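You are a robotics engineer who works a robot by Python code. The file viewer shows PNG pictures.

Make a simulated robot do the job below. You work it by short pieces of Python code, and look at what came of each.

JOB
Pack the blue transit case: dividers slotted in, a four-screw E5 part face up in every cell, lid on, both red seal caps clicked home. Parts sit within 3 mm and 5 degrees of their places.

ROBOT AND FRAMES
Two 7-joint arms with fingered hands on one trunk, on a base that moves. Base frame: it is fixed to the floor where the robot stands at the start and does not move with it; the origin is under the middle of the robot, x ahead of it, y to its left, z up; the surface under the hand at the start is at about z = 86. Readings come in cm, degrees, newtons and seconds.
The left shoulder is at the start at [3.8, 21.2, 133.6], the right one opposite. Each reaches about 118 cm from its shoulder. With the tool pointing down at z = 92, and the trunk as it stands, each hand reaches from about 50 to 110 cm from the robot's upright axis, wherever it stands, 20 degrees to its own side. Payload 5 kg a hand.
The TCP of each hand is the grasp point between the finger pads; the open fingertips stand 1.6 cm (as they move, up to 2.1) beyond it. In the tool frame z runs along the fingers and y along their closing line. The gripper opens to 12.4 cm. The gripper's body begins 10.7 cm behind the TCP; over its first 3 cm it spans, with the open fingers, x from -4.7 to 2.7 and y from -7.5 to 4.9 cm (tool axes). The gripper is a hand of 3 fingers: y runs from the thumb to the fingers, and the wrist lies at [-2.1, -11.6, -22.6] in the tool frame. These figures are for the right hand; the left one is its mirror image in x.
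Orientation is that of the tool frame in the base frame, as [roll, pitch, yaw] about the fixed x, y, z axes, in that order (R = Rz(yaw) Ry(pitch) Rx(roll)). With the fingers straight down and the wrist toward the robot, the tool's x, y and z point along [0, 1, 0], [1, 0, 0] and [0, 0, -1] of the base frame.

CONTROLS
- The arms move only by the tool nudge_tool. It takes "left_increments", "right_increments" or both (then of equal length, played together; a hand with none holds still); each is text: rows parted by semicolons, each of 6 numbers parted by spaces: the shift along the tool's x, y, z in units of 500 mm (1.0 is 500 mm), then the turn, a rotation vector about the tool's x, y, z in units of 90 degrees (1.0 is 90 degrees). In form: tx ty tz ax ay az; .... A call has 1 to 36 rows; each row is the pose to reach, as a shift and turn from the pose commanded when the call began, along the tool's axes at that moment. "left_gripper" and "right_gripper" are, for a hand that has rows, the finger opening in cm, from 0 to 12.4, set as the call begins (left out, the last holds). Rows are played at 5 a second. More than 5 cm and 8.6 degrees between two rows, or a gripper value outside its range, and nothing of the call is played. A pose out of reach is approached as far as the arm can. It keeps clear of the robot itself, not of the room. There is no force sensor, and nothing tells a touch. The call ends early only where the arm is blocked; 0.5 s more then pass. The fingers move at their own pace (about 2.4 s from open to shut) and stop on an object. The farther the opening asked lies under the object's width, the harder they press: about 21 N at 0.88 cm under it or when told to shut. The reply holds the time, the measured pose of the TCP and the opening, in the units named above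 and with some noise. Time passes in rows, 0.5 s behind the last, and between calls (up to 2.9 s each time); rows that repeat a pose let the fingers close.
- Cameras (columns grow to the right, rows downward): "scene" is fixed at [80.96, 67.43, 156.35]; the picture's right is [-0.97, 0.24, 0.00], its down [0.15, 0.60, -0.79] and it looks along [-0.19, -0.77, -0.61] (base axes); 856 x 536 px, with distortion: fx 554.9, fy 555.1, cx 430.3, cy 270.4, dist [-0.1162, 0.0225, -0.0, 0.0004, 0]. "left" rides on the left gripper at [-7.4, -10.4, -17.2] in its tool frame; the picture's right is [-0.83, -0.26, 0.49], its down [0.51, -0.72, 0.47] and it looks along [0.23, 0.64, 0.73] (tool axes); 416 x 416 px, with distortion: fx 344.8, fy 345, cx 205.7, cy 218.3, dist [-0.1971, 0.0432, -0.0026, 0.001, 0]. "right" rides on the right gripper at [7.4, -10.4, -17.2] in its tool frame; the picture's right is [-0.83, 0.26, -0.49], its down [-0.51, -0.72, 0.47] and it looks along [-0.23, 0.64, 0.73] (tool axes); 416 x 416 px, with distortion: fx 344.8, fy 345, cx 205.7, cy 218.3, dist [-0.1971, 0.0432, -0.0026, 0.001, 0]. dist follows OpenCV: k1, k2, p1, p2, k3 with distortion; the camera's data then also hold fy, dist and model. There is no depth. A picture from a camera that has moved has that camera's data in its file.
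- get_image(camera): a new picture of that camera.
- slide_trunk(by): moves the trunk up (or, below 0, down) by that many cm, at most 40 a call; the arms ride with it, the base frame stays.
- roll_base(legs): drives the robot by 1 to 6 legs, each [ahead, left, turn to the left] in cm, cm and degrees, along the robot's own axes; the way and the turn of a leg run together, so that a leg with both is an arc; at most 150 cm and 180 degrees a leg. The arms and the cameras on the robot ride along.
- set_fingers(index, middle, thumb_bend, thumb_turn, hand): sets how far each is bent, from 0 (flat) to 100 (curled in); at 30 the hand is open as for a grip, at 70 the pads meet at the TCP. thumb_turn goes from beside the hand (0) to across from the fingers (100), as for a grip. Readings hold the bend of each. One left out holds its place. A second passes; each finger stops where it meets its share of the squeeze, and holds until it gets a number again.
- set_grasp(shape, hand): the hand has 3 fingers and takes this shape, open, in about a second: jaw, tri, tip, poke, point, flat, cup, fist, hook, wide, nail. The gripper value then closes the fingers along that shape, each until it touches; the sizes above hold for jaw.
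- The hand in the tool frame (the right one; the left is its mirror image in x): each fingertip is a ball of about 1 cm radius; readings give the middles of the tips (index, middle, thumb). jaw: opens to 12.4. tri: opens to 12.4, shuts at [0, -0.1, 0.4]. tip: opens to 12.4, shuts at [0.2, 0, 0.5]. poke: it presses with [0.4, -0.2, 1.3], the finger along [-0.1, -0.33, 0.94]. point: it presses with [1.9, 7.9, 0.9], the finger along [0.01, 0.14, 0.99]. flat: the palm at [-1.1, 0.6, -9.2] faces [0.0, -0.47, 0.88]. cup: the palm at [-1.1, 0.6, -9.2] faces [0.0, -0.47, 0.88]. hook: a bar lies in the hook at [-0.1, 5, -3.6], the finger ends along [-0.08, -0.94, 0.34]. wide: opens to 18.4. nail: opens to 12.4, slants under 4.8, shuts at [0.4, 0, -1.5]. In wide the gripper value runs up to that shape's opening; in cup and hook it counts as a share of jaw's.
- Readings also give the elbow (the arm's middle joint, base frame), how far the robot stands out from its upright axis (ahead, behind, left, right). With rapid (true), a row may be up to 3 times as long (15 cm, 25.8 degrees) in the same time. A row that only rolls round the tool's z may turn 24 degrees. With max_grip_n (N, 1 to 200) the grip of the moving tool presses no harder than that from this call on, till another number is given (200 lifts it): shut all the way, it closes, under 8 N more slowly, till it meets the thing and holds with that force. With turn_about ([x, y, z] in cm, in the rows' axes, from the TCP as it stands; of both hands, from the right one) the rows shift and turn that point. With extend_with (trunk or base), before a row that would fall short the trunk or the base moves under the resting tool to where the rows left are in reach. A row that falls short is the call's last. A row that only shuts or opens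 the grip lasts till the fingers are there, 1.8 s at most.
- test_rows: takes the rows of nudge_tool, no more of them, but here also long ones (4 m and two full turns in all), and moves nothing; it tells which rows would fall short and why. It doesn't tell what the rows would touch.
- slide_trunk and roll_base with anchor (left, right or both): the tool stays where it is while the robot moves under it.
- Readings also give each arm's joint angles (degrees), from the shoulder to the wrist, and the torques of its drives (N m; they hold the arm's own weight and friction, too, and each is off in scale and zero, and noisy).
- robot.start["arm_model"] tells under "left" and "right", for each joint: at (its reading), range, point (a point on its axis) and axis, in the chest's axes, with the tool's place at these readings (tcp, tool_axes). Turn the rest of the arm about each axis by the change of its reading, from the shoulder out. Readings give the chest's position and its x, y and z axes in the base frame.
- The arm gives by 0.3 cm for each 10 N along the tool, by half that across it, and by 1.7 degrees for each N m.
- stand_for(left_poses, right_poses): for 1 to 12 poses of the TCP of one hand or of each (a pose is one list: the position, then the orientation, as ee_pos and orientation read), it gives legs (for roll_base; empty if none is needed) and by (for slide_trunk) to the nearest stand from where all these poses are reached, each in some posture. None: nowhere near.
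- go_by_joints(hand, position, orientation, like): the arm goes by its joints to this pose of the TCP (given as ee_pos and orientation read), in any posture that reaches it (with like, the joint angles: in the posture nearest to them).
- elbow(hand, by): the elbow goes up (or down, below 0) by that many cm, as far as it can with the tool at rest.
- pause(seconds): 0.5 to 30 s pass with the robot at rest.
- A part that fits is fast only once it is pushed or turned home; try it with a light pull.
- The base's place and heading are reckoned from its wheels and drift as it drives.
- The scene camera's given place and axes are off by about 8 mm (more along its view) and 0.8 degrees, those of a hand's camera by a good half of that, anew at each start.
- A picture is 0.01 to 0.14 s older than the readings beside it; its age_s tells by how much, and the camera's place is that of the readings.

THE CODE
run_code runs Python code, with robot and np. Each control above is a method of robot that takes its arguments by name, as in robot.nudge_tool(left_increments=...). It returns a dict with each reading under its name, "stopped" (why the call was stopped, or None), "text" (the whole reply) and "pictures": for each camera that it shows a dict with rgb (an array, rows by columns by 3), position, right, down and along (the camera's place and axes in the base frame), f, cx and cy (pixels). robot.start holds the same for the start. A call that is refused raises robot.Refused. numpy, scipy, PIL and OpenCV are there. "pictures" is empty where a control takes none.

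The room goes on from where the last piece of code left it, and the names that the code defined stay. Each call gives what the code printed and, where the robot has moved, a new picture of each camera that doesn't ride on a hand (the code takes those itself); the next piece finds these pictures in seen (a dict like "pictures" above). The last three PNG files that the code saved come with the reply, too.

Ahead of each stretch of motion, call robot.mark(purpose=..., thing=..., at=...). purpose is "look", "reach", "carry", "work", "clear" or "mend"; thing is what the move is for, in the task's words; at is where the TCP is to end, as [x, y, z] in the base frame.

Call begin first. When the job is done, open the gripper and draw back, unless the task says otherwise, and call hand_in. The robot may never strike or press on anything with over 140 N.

Request:
begin()

```text
The code runs in /workdir/runs/start0.
time: 0.0
left_ee_pos: [66.66, -10.86, 113.78]
left_orientation: [180.0, 0.0, 90.0]
left_finger_gap: 12.38
left_shape: jaw
left_bend: [30.0, 30.0, 30.0, 97.0]
left_fingertips: [[-0.97, 7.15, 0.39], [1.61, 7.06, 0.45], [-0.02, -7.19, 0.2]]
left_joint angles: [77.8, 11.6, -54.9, 109.0, 28.8, -112.1, 62.6]
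left_joint torques: [26.32, -2.37, 10.17, 3.94, -0.96, 1.23, 0.13]
left_elbow: [46.78, 27.69, 112.95]
right_ee_pos: [44.39, -53.25, 112.99]
right_orientation: [180.0, 0.1, 90.1]
right_finger_gap: 12.34
right_shape: jaw
right_bend: [30.0, 30.0, 30.0, 97.0]
right_fingertips: [[0.89, 7.07, 0.43], [-1.62, 7.19, 0.43], [0.06, -7.26, 0.18]]
right_joint angles: [10.3, 46.9, 43.3, 130.8, 61.6, -103.3, 7.2]
right_joint torques: [13.47, 32.11, 15.33, 2.66, 0.31, 0.86, 0.02]
right_elbow: [3.0, -57.92, 102.46]
trunk travel left (down, up): [-52.0, 4.3]
robot x, y, heading: [-0.48, 0.01, 0.1]
stands out: [76.2, 26.0, 36.1, 66.7]
chest position: [1.84, -0.02, 134.17]
chest axes: [[0.9604, 0.0, -0.2786], [0.0, 1.0, 0.0], [0.2786, 0.0, 0.9604]]
at 0 s; pictures: scene
```

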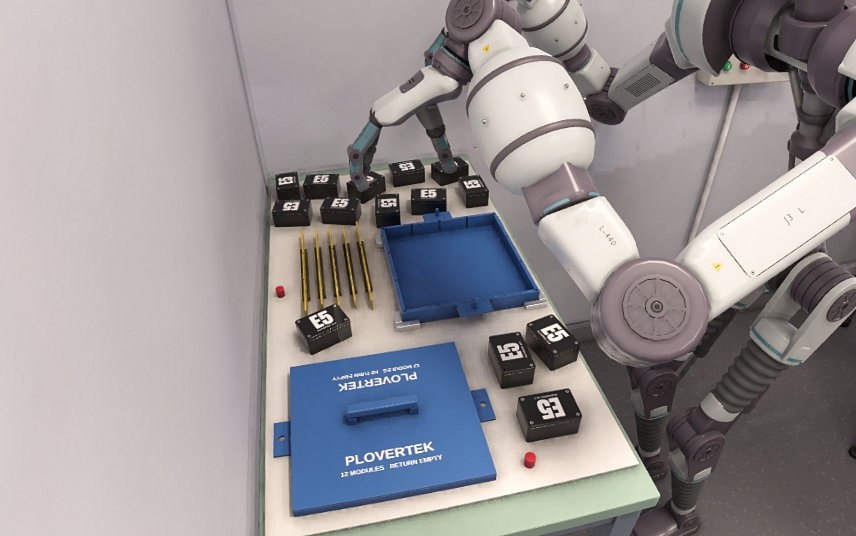

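```python
from PIL import Image
import cv2, json
print(robot.start.keys())
print(json.dumps(robot.start['arm_model'],default=str))
P={}
for c in ['scene','left','right']:
    r=robot.get_image(camera=c)
    p=r['pictures'][c]; P[c]=p
    print(c,{k:v for k,v in p.items() if k!='rgb'})
    im=Image.fromarray(p['rgb'])
    if c=='scene': im=im.crop((240,130,680,536)).resize((1320,1218),Image.LANCZOS)
    else: im=im.resize((1040,1040),Image.LANCZOS)
    im.save(f'{c}.png')
print(r['text'])
```

```text
dict_keys(['stopped', 'text', 'time', 'left_ee_pos', 'left_orientation', 'left_finger_gap', 'left_shape', 'left_bend', 'left_fingertips', 'left_joint angles', 'left_joint torques', 'left_elbow', 'right_ee_pos', 'right_orientation', 'right_finger_gap', 'right_shape', 'right_bend', 'right_fingertips', 'right_joint angles', 'right_joint torques', 'right_elbow', 'trunk travel left (down, up)', 'robot x, y, heading', 'stands out', 'chest position', 'chest axes', 'pictures', 'arm_model'])
{"left": {"at": [77.83, 11.61, -54.88, 109.0, 28.79, -112.05, 62.62], "range": [[-66.0, 170.0], [-23.0, 147.0], [-147.0, 147.0], [2.0, 144.0], [-164.0, 164.0], [-115.0, 115.0], [-172.0, 172.0]], "point": [[2.0, 12.79, 0.0], [2.0, 21.17, 0.0], [15.74, 24.06, -2.96], [48.82, 27.92, -7.98], [51.77, 16.04, -0.06], [50.41, -8.68, 16.94], [54.82, -8.68, 13.64]], "axis": [[0.0, -1.0, 0.0], [0.2107, 0.0, 0.9775], [-0.9575, -0.2012, 0.2064], [-0.0592, -0.5636, -0.8239], [0.045, 0.823, -0.5662], [-0.5322, -0.4599, -0.7108], [-0.8005, -0.0001, 0.5993]], "slides": [false, false, false, false, false, false, false], "tcp": [67.82, -10.81, -1.49], "tool_axes": [[-0.0001, 1.0, 0.0], [0.9604, 0.0, 0.2786], [0.2786, 0.0001, -0.9604]]}, "right": {"at": [10.28, 46.89, 43.28, 130.83, 61.59, -103.29, 7.25], "range": [[-66.0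, 170.0], [-23.0, 147.0], [-147.0, 147.0], [2.0, 144.0], [-164.0, 164.0], [-115.0, 115.0], [-172.0, 172.0]], "point": [[2.0, -12.8, 0.0], [2.0, -21.17, 0.0], [3.75, -31.65, -9.65], [10.09, -57.78, -29.93], [17.47, -59.13, -17.43], [29.32, -55.44, 9.91], [33.72, -55.44, 6.62]], "axis": [[0.0, -1.0, 0.0], [-0.9839, 0.0, -0.1785], [0.122, -0.7301, -0.6724], [-0.7694, -0.4975, 0.4006], [0.3947, 0.1228, 0.9106], [0.0757, -0.992, 0.101], [0.8005, 0.0, -0.5994]], "slides": [false, false, false, false, false, false, false], "tcp": [46.72, -53.31, -8.52], "tool_axes": [[0.0, 1.0, 0.0], [0.9604, 0.0, 0.2786], [0.2786, 0.0, -0.9604]]}}
scene {'position': array([ 80.96,  67.43, 156.35]), 'right': array([-0.9714,  0.2376,  0.    ]), 'down': array([ 0.1458,  0.5961, -0.7895]), 'along': array([-0.1876, -0.7669, -0.6137]), 'f': 554.9, 'cx': 430.3, 'cy': 270.4, 'fy': 555.1, 'dist': array([-0.1162,  0.0225, -0.    ,  0.0004,  0.    ]), 'model': 'radial', 'age_s': 0.12}
left {'position': array([ 56.29, -18.23, 130.95]), 'right': array([-0.2618, -0.8301, -0.4923]), 'down': array([-0.7217,  0.5071, -0.4712]), 'along': array([ 0.6407,  0.2319, -0.7318]), 'f': 344.8, 'cx': 205.7, 'cy': 218.3, 'fy': 345.0, 'dist': array([-0.1971,  0.0432, -0.0026,  0.001 ,  0.    ]), 'model': 'radial', 'age_s': 0.126}
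right {'position': array([ 33.98, -45.92, 130.09]), 'right': array([ 0.2625, -0.8294,  0.4931]), 'down': array([-0.7213, -0.5081, -0.4707]), 'along': array([ 0.6409, -0.232 , -0.7317]), 'f': 344.8, 'cx': 205.7, 'cy': 218.3, 'fy': 345.0, 'dist': array([-0.1971,  0.0432, -0.0026,  0.001 ,  0.    ]), 'model': 'radial', 'age_s': 0.115}
taken
at 0 s; pictures: scene.png, left.png, right.png
```

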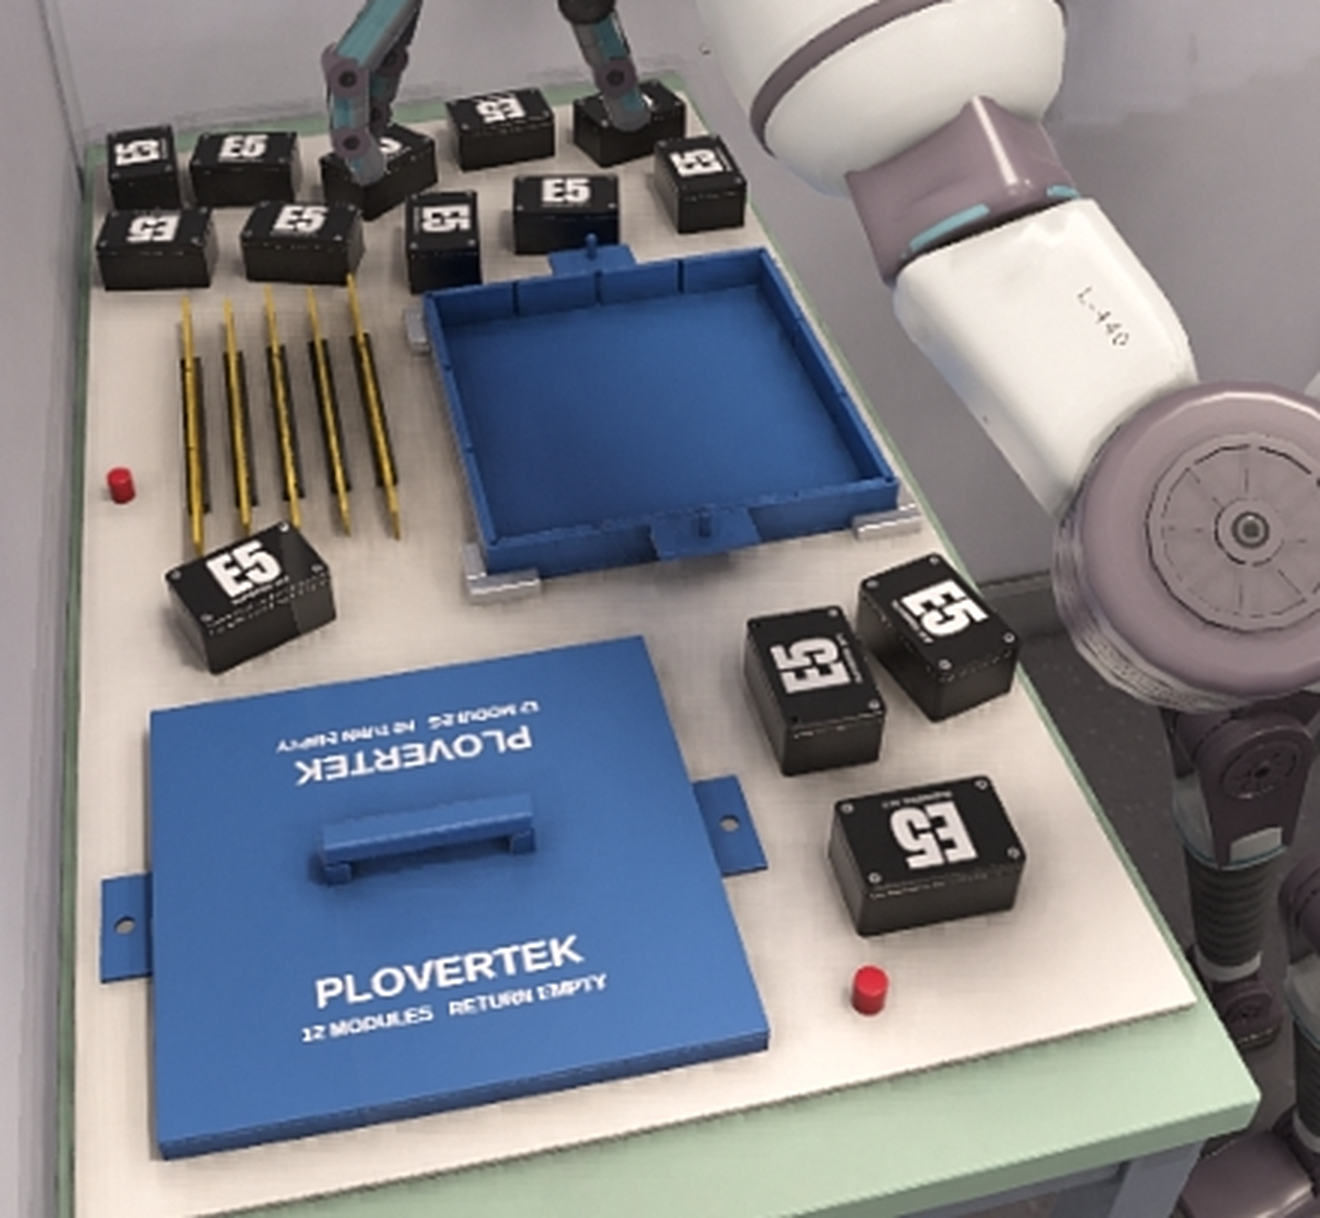

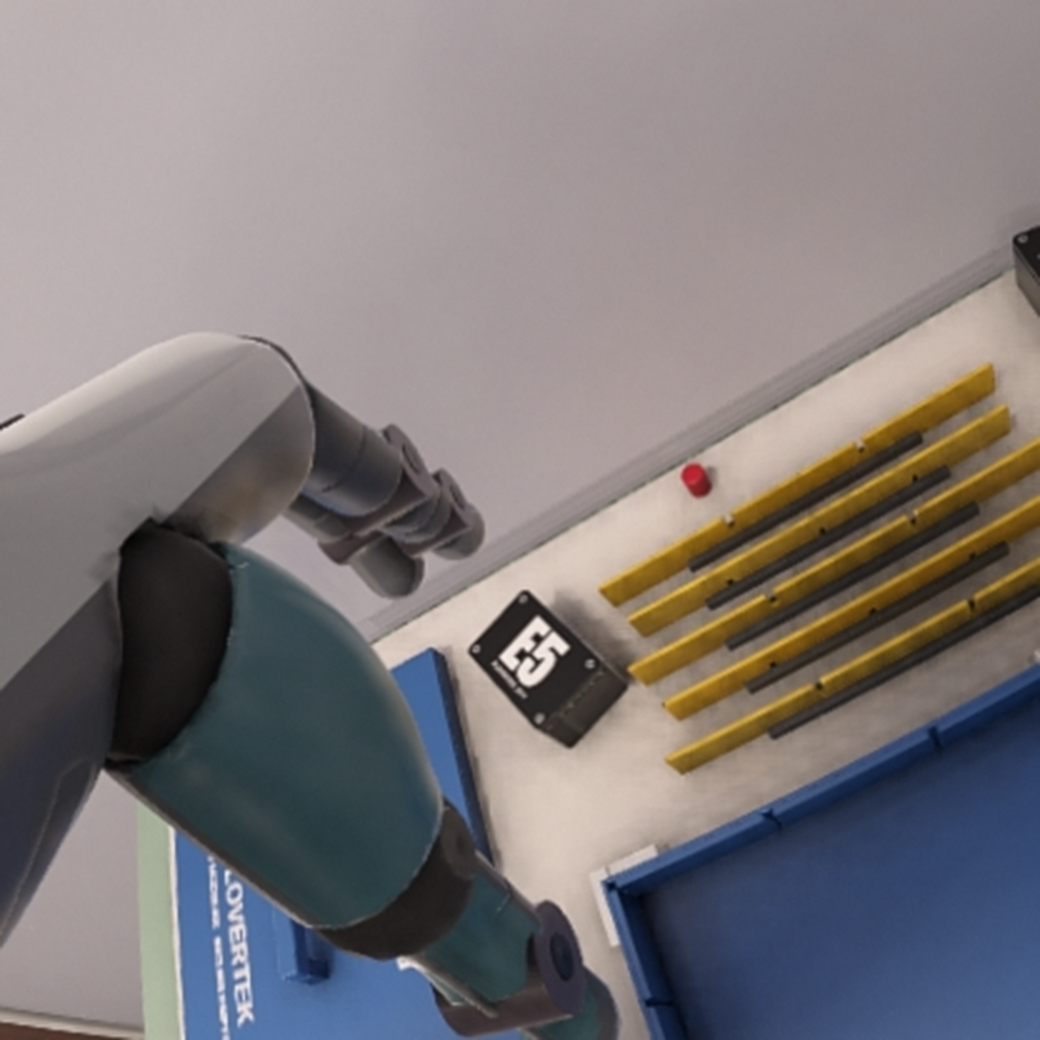

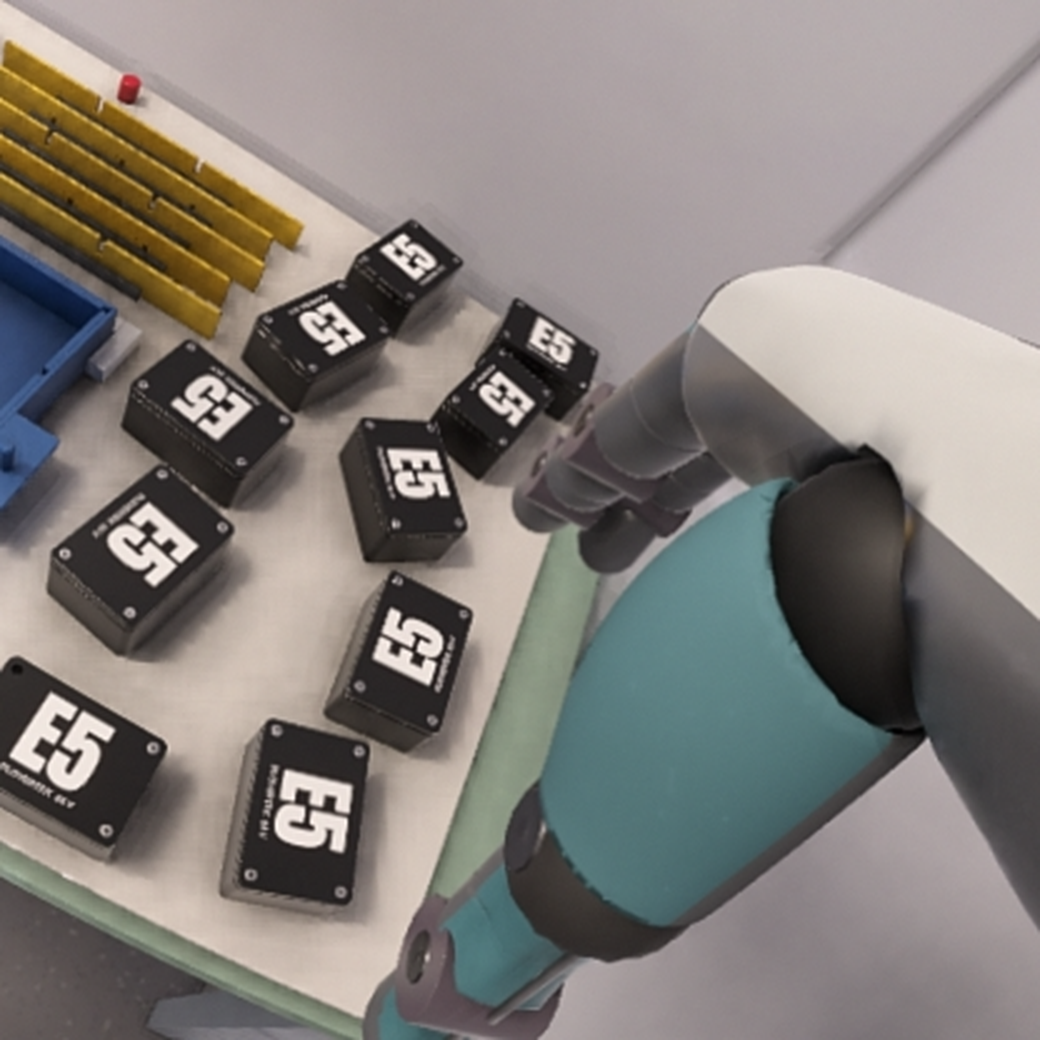

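```python
from scipy.spatial.transform import Rotation as Rot
from scipy.optimize import least_squares
from PIL import ImageDraw
def Kd(p): return np.array([[p['f'],0,p['cx']],[0,p['fy'],p['cy']],[0,0,1.]]),np.array(p['dist'],float)
def Rc(p): return np.array([p['right'],p['down'],p['along']],float)
def proj(p,X):
    X=np.asarray(X,float); sh=X.shape[:-1]
    c=(X.reshape(-1,3)-p['position'])@Rc(p).T
    x=c[:,0]/c[:,2]; y=c[:,1]/c[:,2]; k1,k2,p1,p2,k3=p['dist']
    r2=x*x+y*y; d=1+k1*r2+k2*r2*r2
    xd=x*d+2*p1*x*y+p2*(r2+2*x*x); yd=y*d+p1*(r2+2*y*y)+2*p2*x*y
    u=np.stack([p['f']*xd+p['cx'],p['fy']*yd+p['cy']],-1)
    u[(c[:,2]<=0)|(r2>2.0)]=-1e4
    return u.reshape(sh+(2,))
def ray(p,uv):
    K,d=Kd(p); n=cv2.undistortPointsIter(np.array(uv,float).reshape(-1,1,2),K,d,None,None,(3,50,1e-9)).reshape(-1,2)
    v=np.c_[n,np.ones(len(n))]@Rc(p); return v/np.linalg.norm(v,axis=1)[:,None]
def onz(p,uv,z):
    v=ray(p,uv); t=(z-p['position'][2])/v[:,2]; return np.squeeze(p['position']+v*t[:,None])
def tri(obs):
    A=np.zeros((3,3));b=np.zeros(3)
    for p,uv in obs:
        v=ray(p,uv)[0]; M=np.eye(3)-np.outer(v,v); A+=M; b+=M@p['position']
    X=np.linalg.solve(A,b); return X,[np.round(proj(p,X)-uv,1) for p,uv in obs]
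def ortho(p,z,x0,x1,y0,y1,s=15,grid=5,fn=None,gain=1):
    # picture: up = +x, left = +y
    xs=x1-(np.arange(int((x1-x0)*s))+.5)/s; ys=y1-(np.arange(int((y1-y0)*s))+.5)/s
    X,Y=np.meshgrid(xs,ys,indexing='ij'); u=proj(p,np.stack([X,Y,0*X+z],-1)).astype(np.float32)
    im=cv2.remap(p['rgb'],u[...,0],u[...,1],cv2.INTER_CUBIC)
    if gain!=1: im=(255*(im/255.)**(1/gain)).astype(np.uint8)
    im=Image.fromarray(im)
    if grid:
        d=ImageDraw.Draw(im,'RGBA')
        for x in np.arange(np.ceil(x0/grid)*grid,x1,grid): d.line([(0,(x1-x)*s),(im.size[0],(x1-x)*s)],fill=(0,255,0,70)); d.text((2,(x1-x)*s),f'{x:g}',fill=(255,0,0))
        for y in np.arange(np.ceil(y0/grid)*grid,y1,grid): d.line([((y1-y)*s,0),((y1-y)*s,im.size[1])],fill=(0,255,0,70)); d.text(((y1-y)*s+2,2),f'{y:g}',fill=(255,0,0))
    if fn: im.save(fn)
    return im
def zoom(p,u0,v0,u1,v1,s=6,fn=None,gain=1,pts=None,grid=10,lines=None):
    W=int((u1-u0)*s);H=int((v1-v0)*s)
    U,V=np.meshgrid(u0+(np.arange(W))/s,v0+(np.arange(H))/s)
    im=cv2.remap(p['rgb'],U.astype(np.float32),V.astype(np.float32),cv2.INTER_CUBIC)
    if gain!=1: im=(255*(im/255.)**(1/gain)).astype(np.uint8)
    im=Image.fromarray(im); d=ImageDraw.Draw(im,'RGBA')
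    if grid:
        for u in range(int(np.ceil(u0/grid))*grid,int(u1),grid): d.line([((u-u0)*s,0),((u-u0)*s,8)],fill=(255,0,0,255)); d.text(((u-u0)*s+2,8),str(u),fill=(255,0,0))
        for v in range(int(np.ceil(v0/grid))*grid,int(v1),grid): d.line([(0,(v-v0)*s),(8,(v-v0)*s)],fill=(255,0,0,255)); d.text((10,(v-v0)*s-4),str(v),fill=(255,0,0))
    if pts is not None:
        for q in np.reshape(proj(p,pts),(-1,2)):
            a,b=(q[0]-u0)*s,(q[1]-v0)*s; d.ellipse([a-2,b-2,a+2,b+2],fill=(0,255,0,255))
    if lines is not None:
        for L in lines:
            L=np.array(L,float); LL=np.concatenate([np.linspace(L[i],L[i+1],12) for i in range(len(L)-1)])
            q=proj(p,LL); d.line([((a-u0)*s,(b-v0)*s) for a,b in q if a>-5000],fill=(0,255,0,170))
    if fn: im.save(fn)
    return im
ortho(P['scene'],90,35,95,-65,45,s=13,fn='a.png')
ortho(P['right'],90,35,95,-65,-5,s=17,fn='b.png')
ortho(P['left'],90,55,95,-35,25,s=17,fn='c.png')
```

```text
at 0 s; pictures: a.png, b.png, c.png
```

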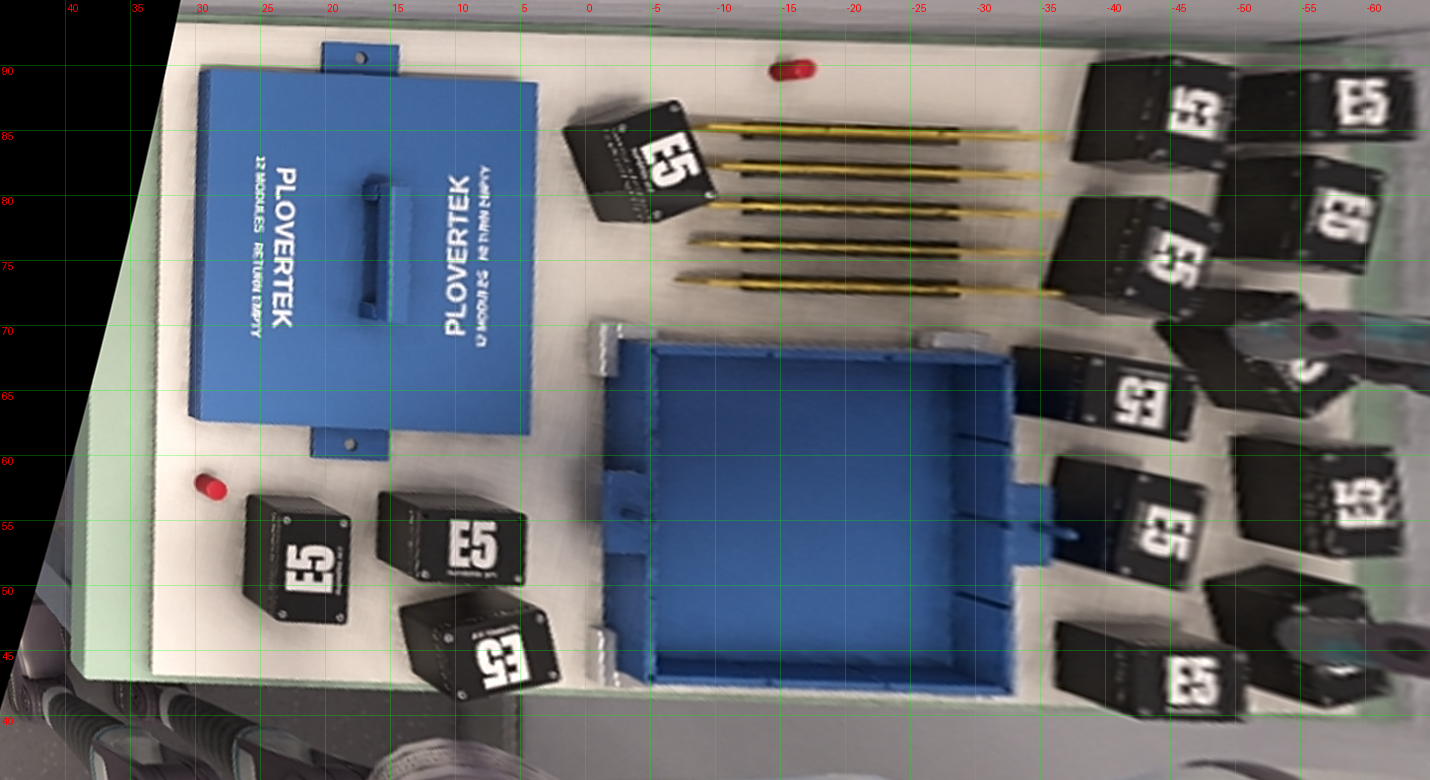

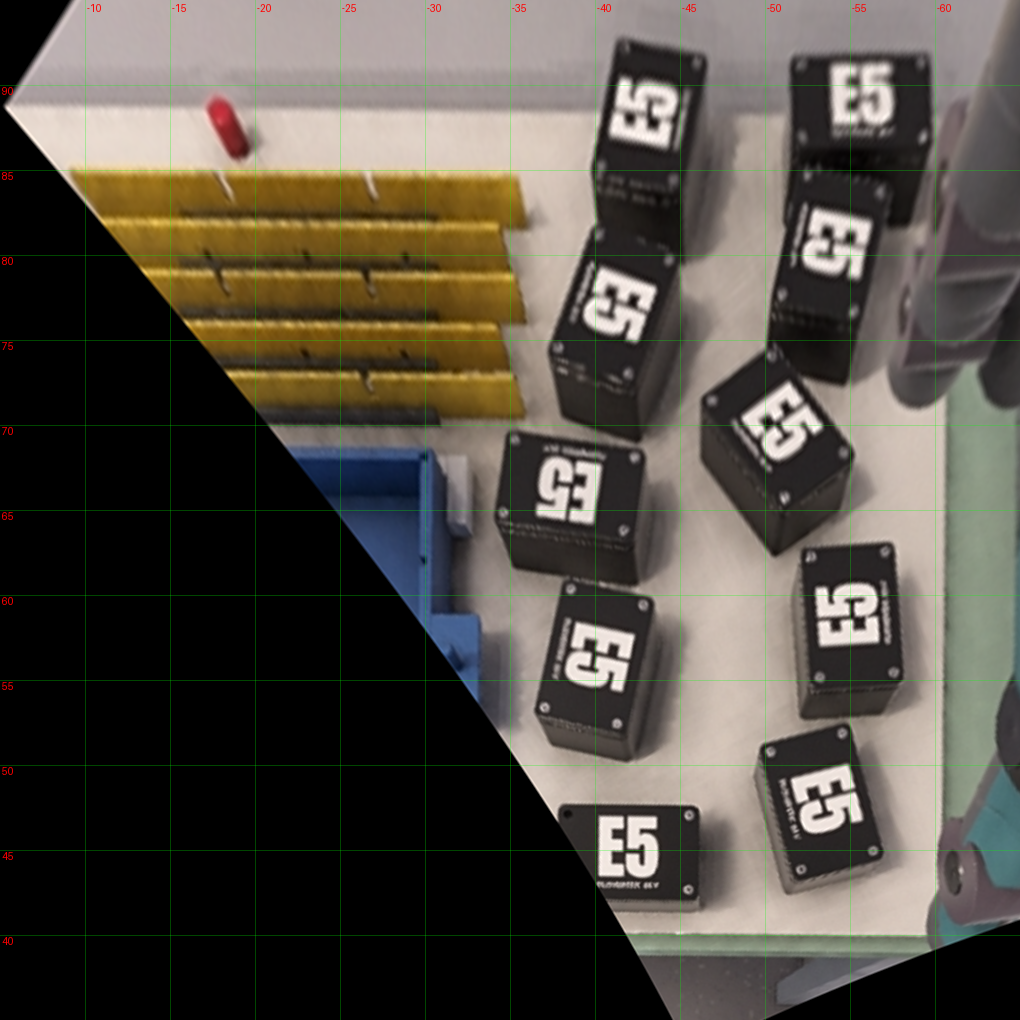

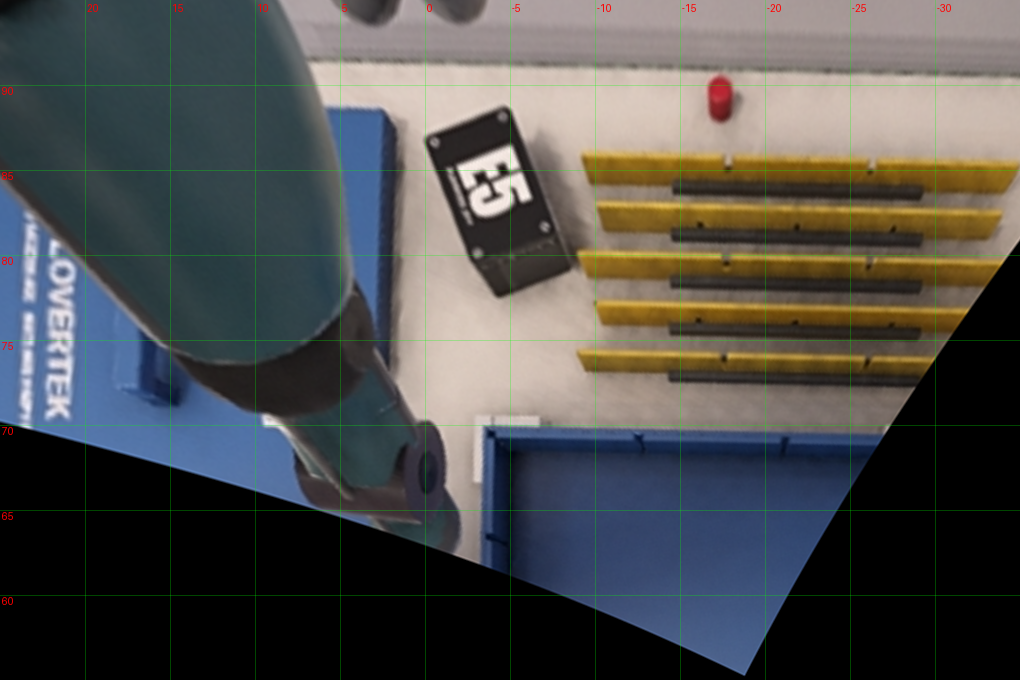

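```python
def avg(c,n=6):
    ps=[robot.get_image(camera=c)['pictures'][c] for i in range(n)]
    p=dict(ps[0]); p['rgb']=np.mean([q['rgb'].astype(float) for q in ps],0).round().astype(np.uint8)
    for k in ['position','right','down','along']: p[k]=np.mean([q[k] for q in ps],0)
    print(c,'pos sd',np.std([q['position'] for q in ps],0).round(3),'noise',np.std([q['rgb'].astype(float) for q in ps],0).mean().round(2))
    return p
P={c:avg(c) for c in P}
P0=dict(P)
zoom(P['right'],90,70,250,230,8,'a.png',gain=1.3)
zoom(P['scene'],360,190,560,340,7,'b.png',gain=1.4)
zoom(P['left'],225,130,416,330,6,'c.png',gain=1.2)
```

```text
scene pos sd [0. 0. 0.] noise 0.68
left pos sd [0. 0. 0.] noise 4.76
right pos sd [0. 0. 0.] noise 4.83
at 0 s; pictures: a.png, b.png, c.png
```

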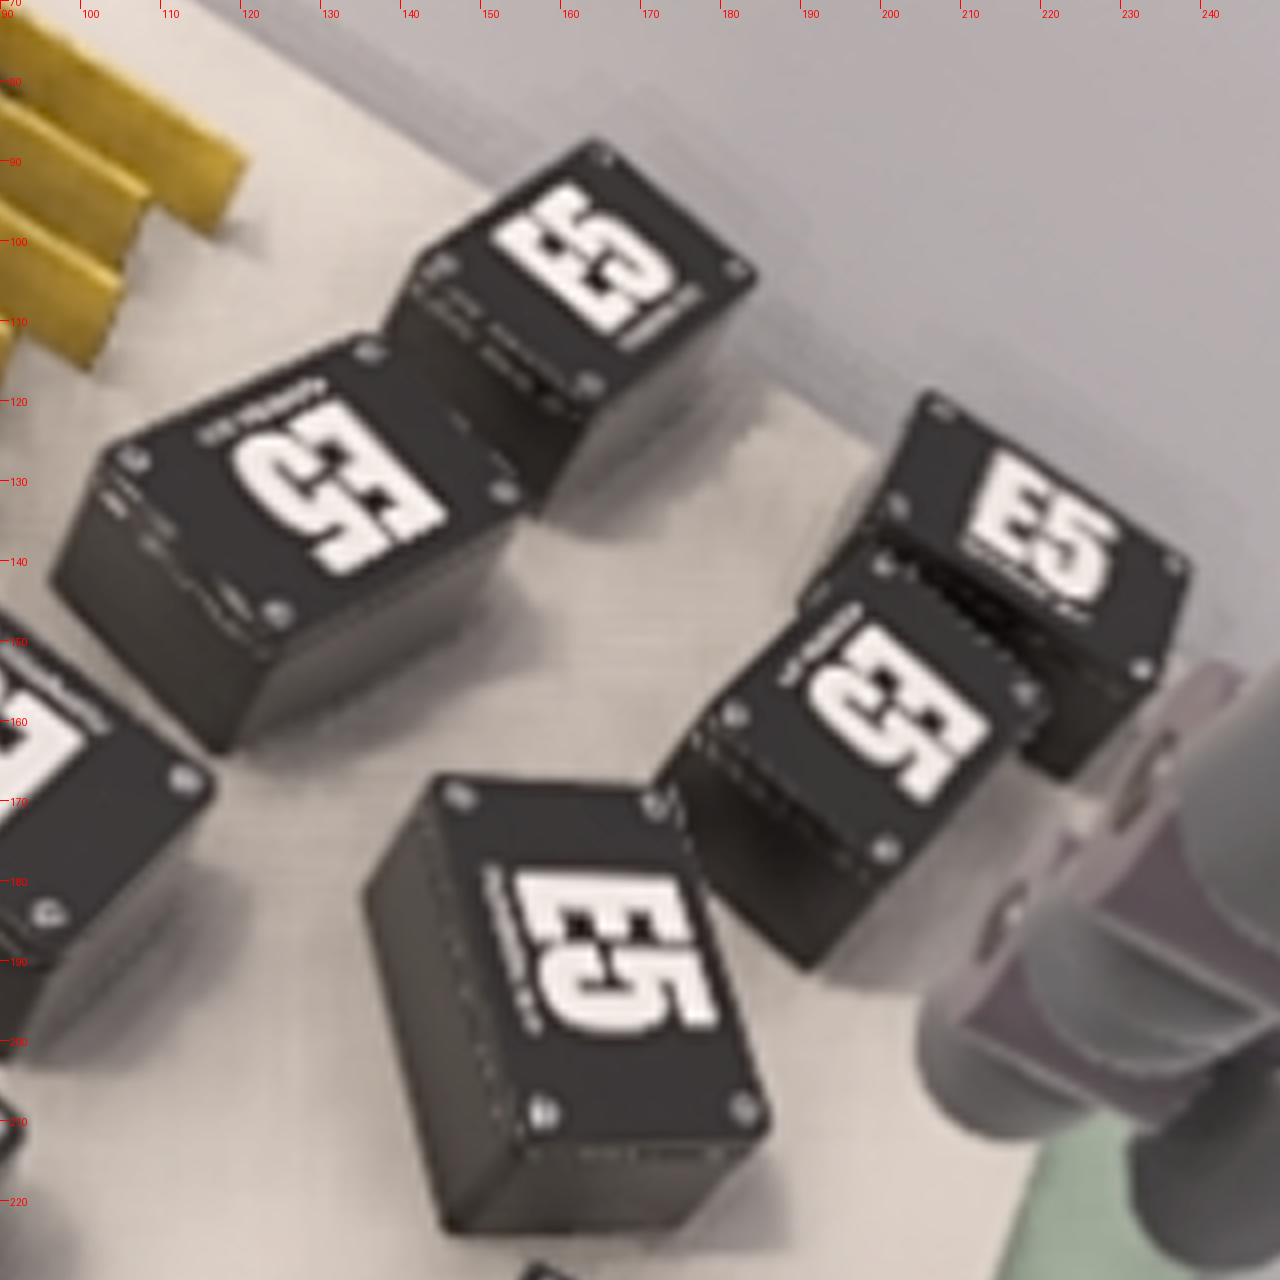

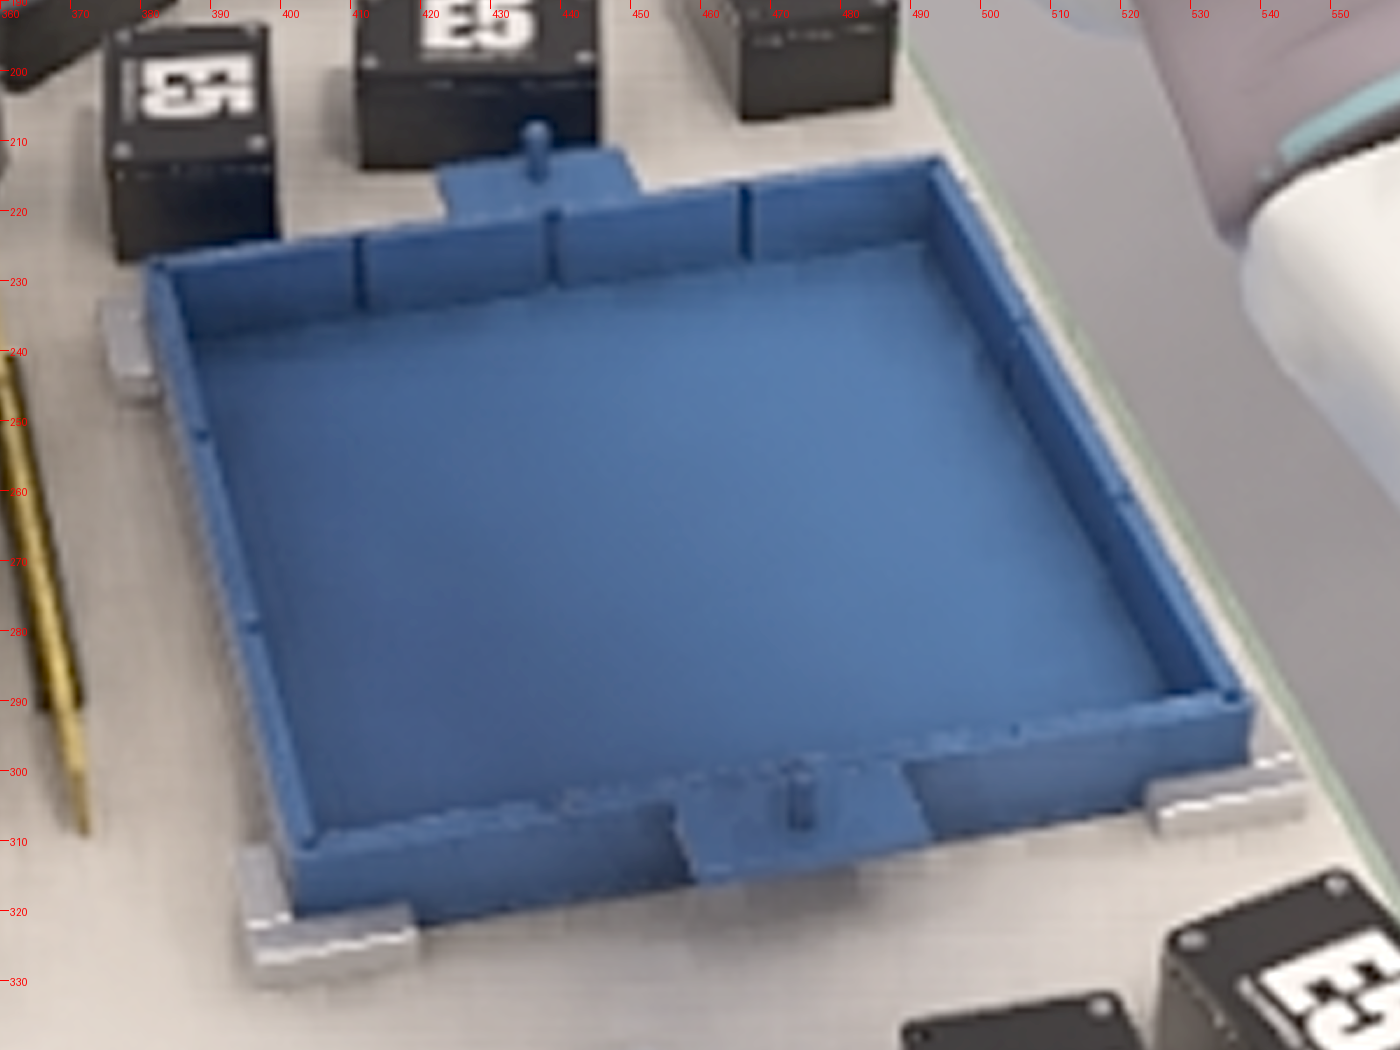

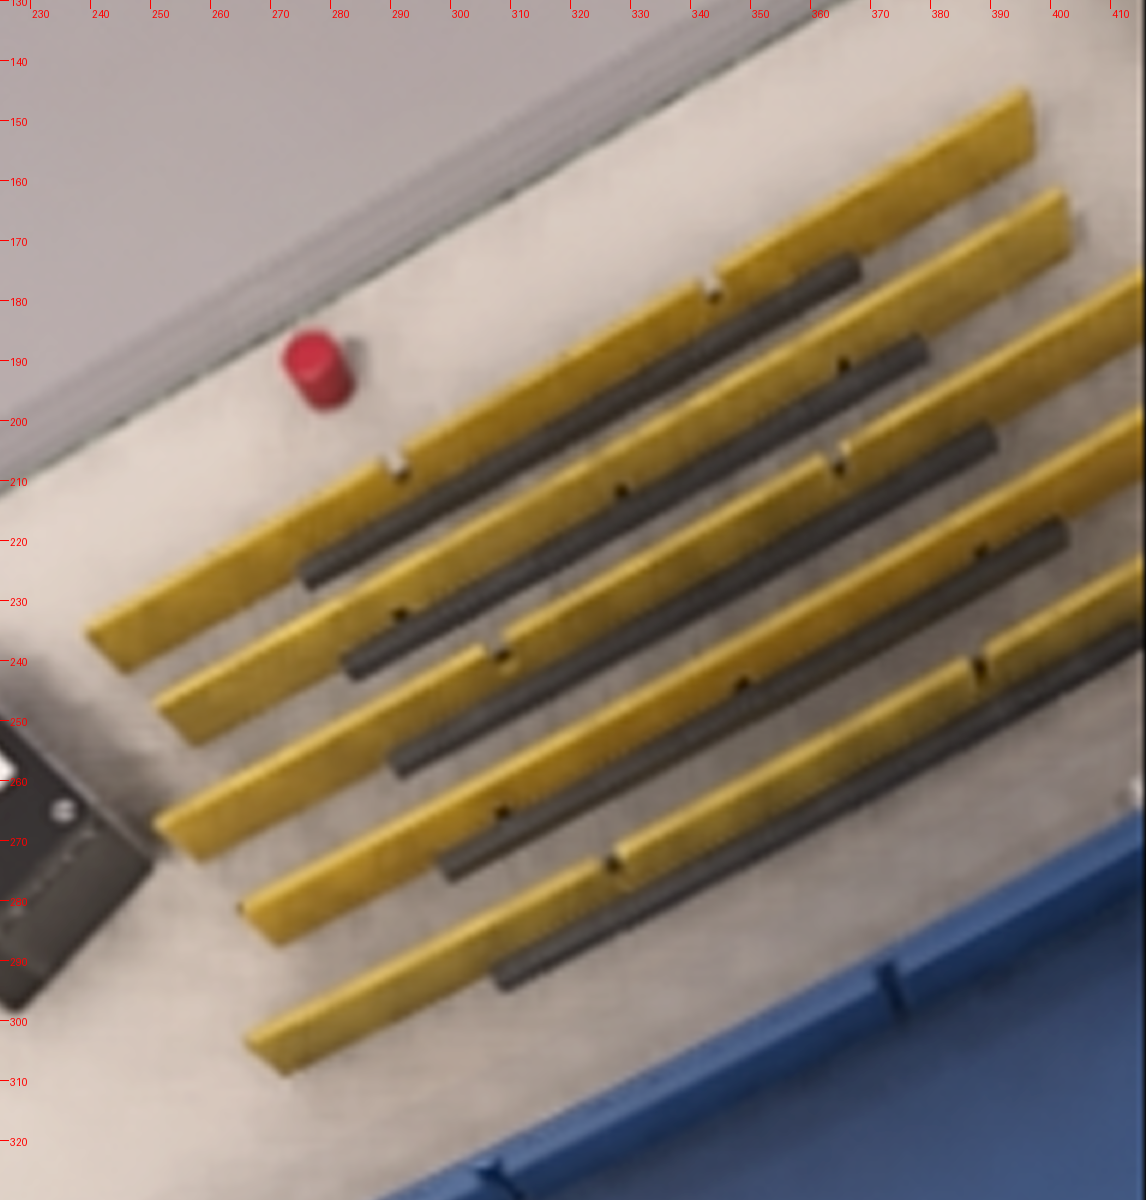

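```python
import time
zoom(P['scene'],260,150,500,235,6,'a.png',gain=1.5)
zoom(P['scene'],480,305,600,475,7,'b.png',gain=1.5)
zoom(P['right'],0,120,210,380,5,'c.png',gain=1.3)
```

```text
at 0 s; pictures: a.png, b.png, c.png
```

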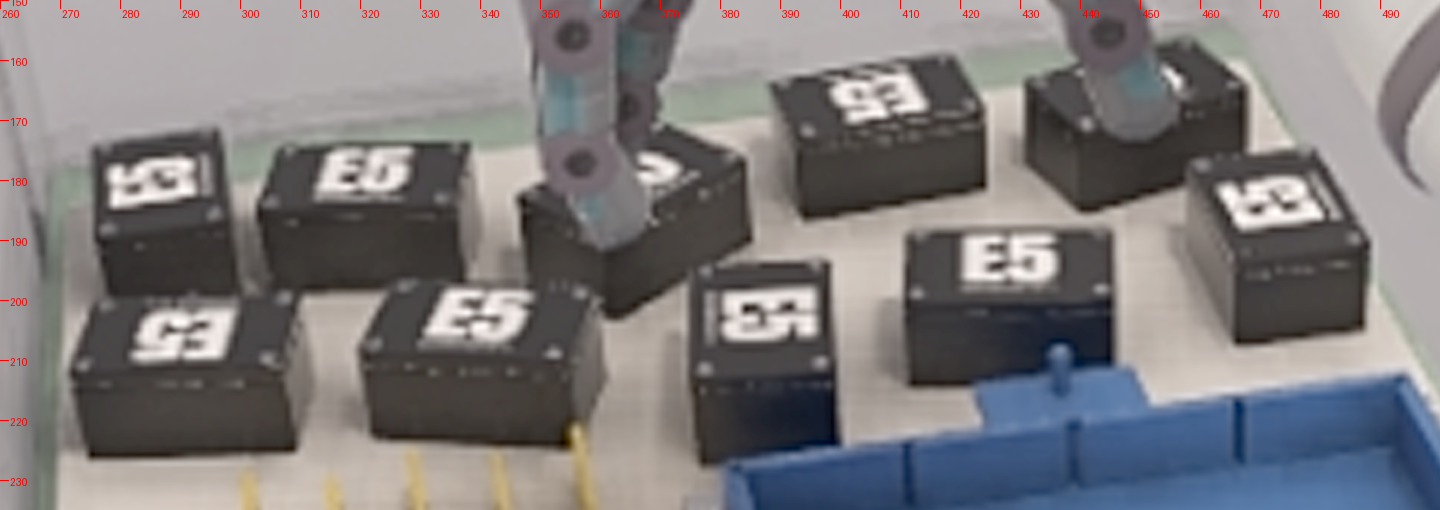

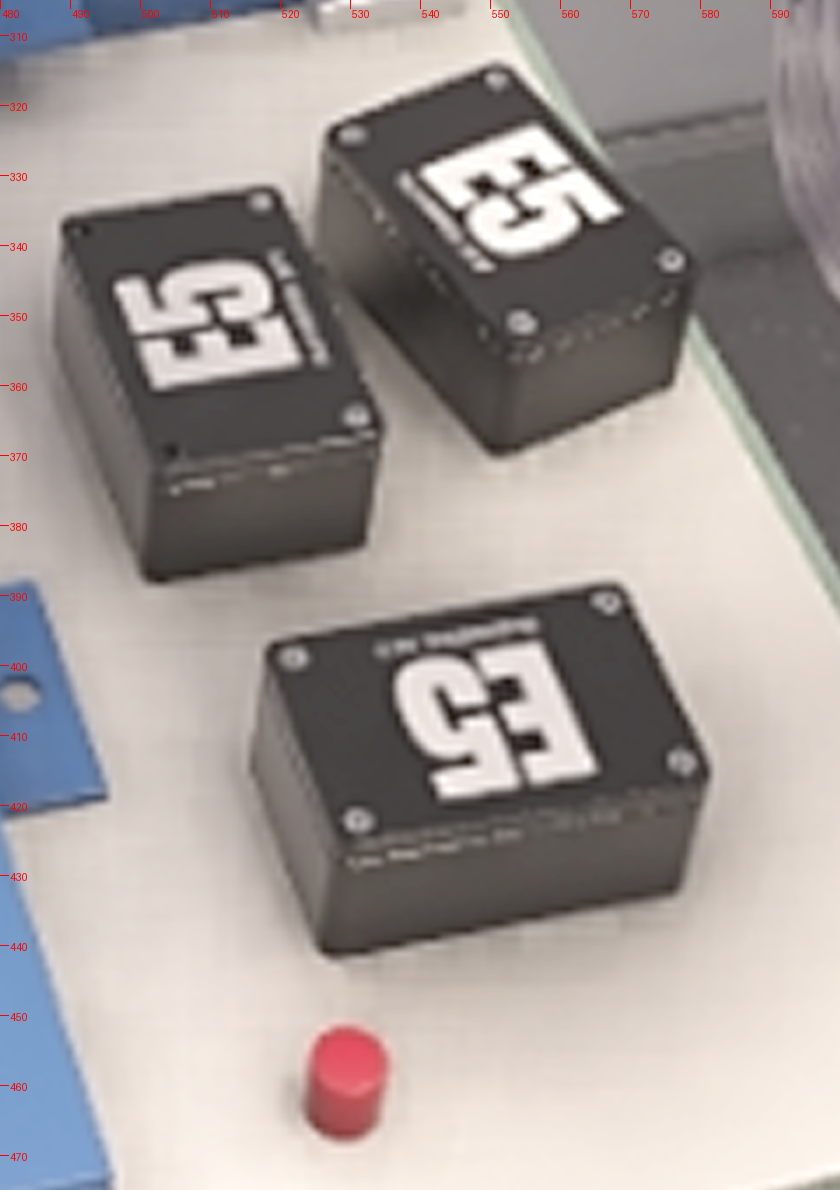

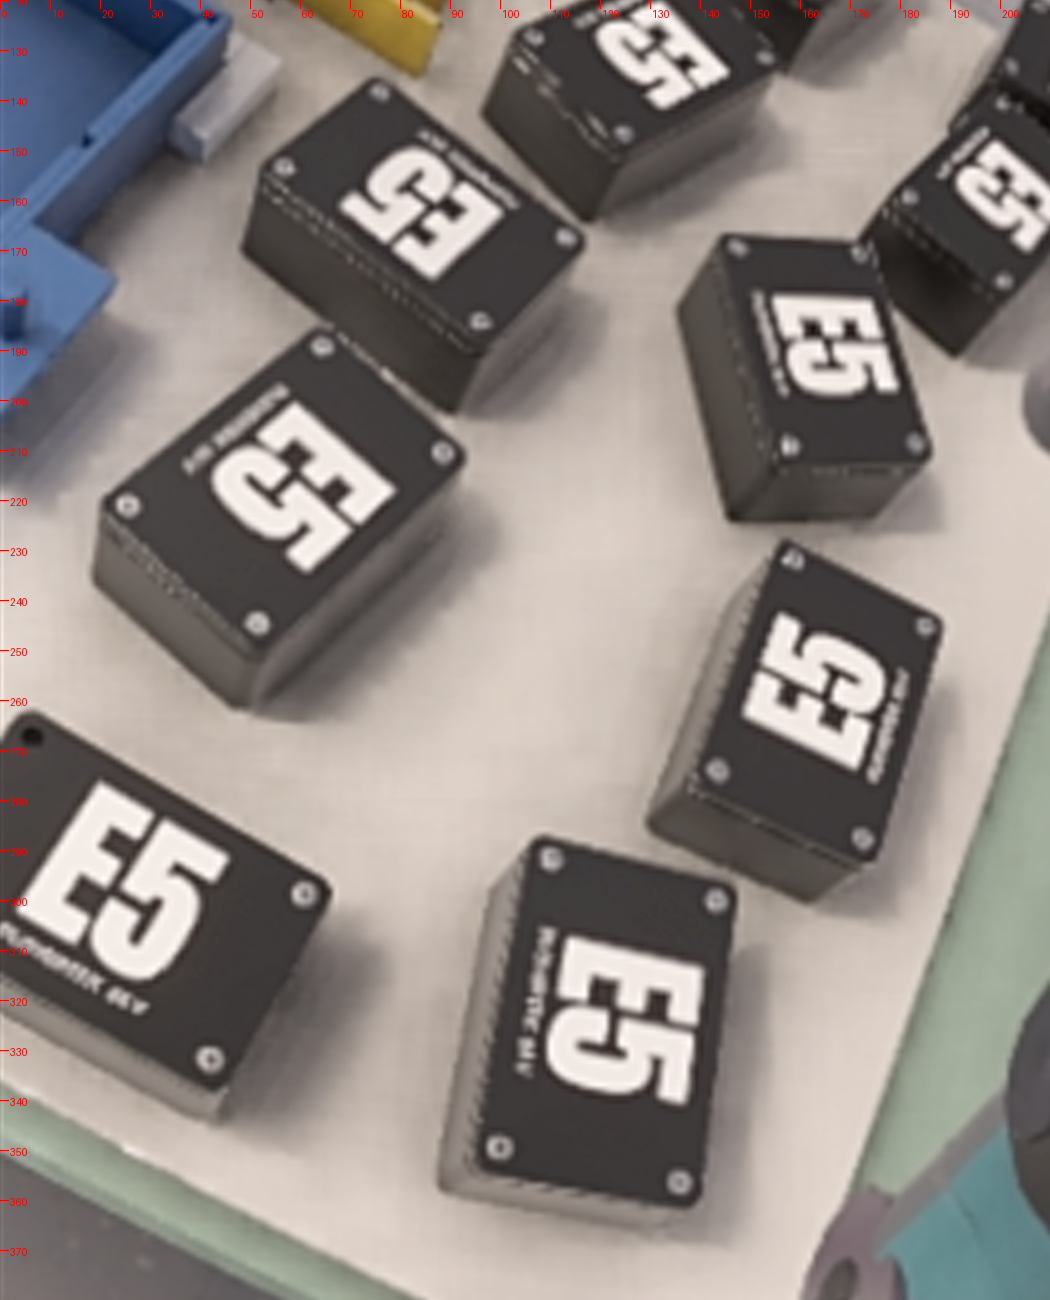

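```python
def blob(p,uv,r=2.5,dark=False,it=4):
    g=p['rgb'].astype(float).mean(2); uv=np.array(uv,float)
    for _ in range(it):
        o=np.arange(-r-1,r+1.01,0.25); U,V=np.meshgrid(o,o)
        w=cv2.remap(g.astype(np.float32),(U+uv[0]).astype(np.float32),(V+uv[1]).astype(np.float32),cv2.INTER_LINEAR)
        m=np.hypot(U,V)<=r
        if dark: w=-w
        b=np.percentile(w[m],30); w=np.clip(w-b,0,None)*m
        uv=uv+np.array([(w*U).sum(),(w*V).sum()])/w.sum()
    return uv
zc=lambda L:[(a/5,120+b/5) for a,b in L]; za=lambda L:[(90+a/8,70+b/8) for a,b in L]
zb=lambda L:[(480+a/7,305+b/7) for a,b in L]; zs=lambda L:[None if q is None else (260+q[0]/6,150+q[1]/6) for q in L]
SC={'A':('right',zc([(322,345),(443,452),(258,624),(127,505)])),
'B':('right',zc([(380,92),(567,237),(480,321),(284,167)])),
'C':('right',za([(368,350),(505,490),(276,613),(132,458)])),
'D':('right',za([(601,153),(738,268),(588,384),(440,266)])),
'E':('right',zc([(551,858),(716,900),(680,1182),(499,1147)])),
'F':('right',zc([(792,559),(925,626),(863,837),(717,770)])),
'G':('right',za([(459,795),(655,803),(744,1108),(544,1113)])),
'H':('right',za([(884,565),(1023,691),(885,849),(735,714)])),
'I':('right',za([(941,407),(1174,561),(1142,668),(897,505)])),
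'J':('left',[(a/2.5-.3,b/2.5-.3) for a,b in [(523,599),(590,663),(539,718),(476,649)]]),
'K':('scene',zb([(496,79),(671,260),(522,322),(352,133)])),
'L':('scene',zb([(293,657),(607,601),(682,762),(357,820)]))}
for k,(c,L) in SC.items():
    X=onz(P[c],L,90.7); print(k,X.mean(0).round(1),np.linalg.norm(X-np.roll(X,1,0),axis=1).round(2), proj(P['scene'],X).round(0).tolist())
zoom(P['scene'],265,215,385,365,8,'a.png',gain=1.3)
zoom(P['right'],0,5,140,205,6,'b.png',gain=1.3)
zoom(P['left'],150,225,310,416,6,'c.png',gain=1.3)
```

```text
A [ 56.  -40.   90.7] [7.03 4.31 7.05 4.33] [[409.0, 206.0], [409.0, 197.0], [440.0, 196.0], [440.0, 206.0]]
B [ 65.9 -38.6  90.7] [4.27 7.02 4.31 7.02] [[374.0, 219.0], [373.0, 202.0], [392.0, 202.0], [393.0, 218.0]]
C [ 76.4 -41.2  90.7] [6.98 4.32 7.06 4.34] [[318.0, 214.0], [323.0, 204.0], [353.0, 206.0], [349.0, 216.0]]
D [ 87.3 -43.2  90.7] [7.21 4.35 7.04 4.24] [[269.0, 218.0], [273.0, 207.0], [303.0, 207.0], [301.0, 216.0]]
E [ 47.6 -53.2  90.7] [7.03 4.28 7.03 4.32] [[437.0, 178.0], [429.0, 171.0], [453.0, 165.0], [461.0, 172.0]]
F [ 58.4 -55.   90.7] [6.97 4.33 6.96 4.31] [[390.0, 179.0], [386.0, 171.0], [413.0, 167.0], [417.0, 175.0]]
G [ 69.3 -50.7  90.7] [7.02 4.34 7.03 4.27] [[357.0, 195.0], [344.0, 189.0], [365.0, 178.0], [377.0, 183.0]]
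H [ 79.9 -53.7  90.7] [7.09 4.27 7.07 4.23] [[300.0, 190.0], [303.0, 182.0], [332.0, 181.0], [329.0, 190.0]]
I [ 88.2 -55.5  90.7] [4.26 6.96 4.38 7.  ] [[273.0, 195.0], [272.0, 181.0], [289.0, 178.0], [291.0, 192.0]]
J [83.6 -4.1 90.7] [4.21 6.79 4.21 6.84] [[293.0, 327.0], [328.0, 312.0], [339.0, 325.0], [303.0, 342.0]]
K [44.9  7.1 90.7] [4.36 7.11 4.41 7.15] [[551.0, 316.0], [576.0, 342.0], [555.0, 351.0], [530.0, 324.0]]
L [51.6 21.4 90.7] [4.34 7.21 4.42 7.18] [[522.0, 399.0], [567.0, 391.0], [577.0, 414.0], [531.0, 422.0]]
at 0 s; pictures: a.png, b.png, c.png
```

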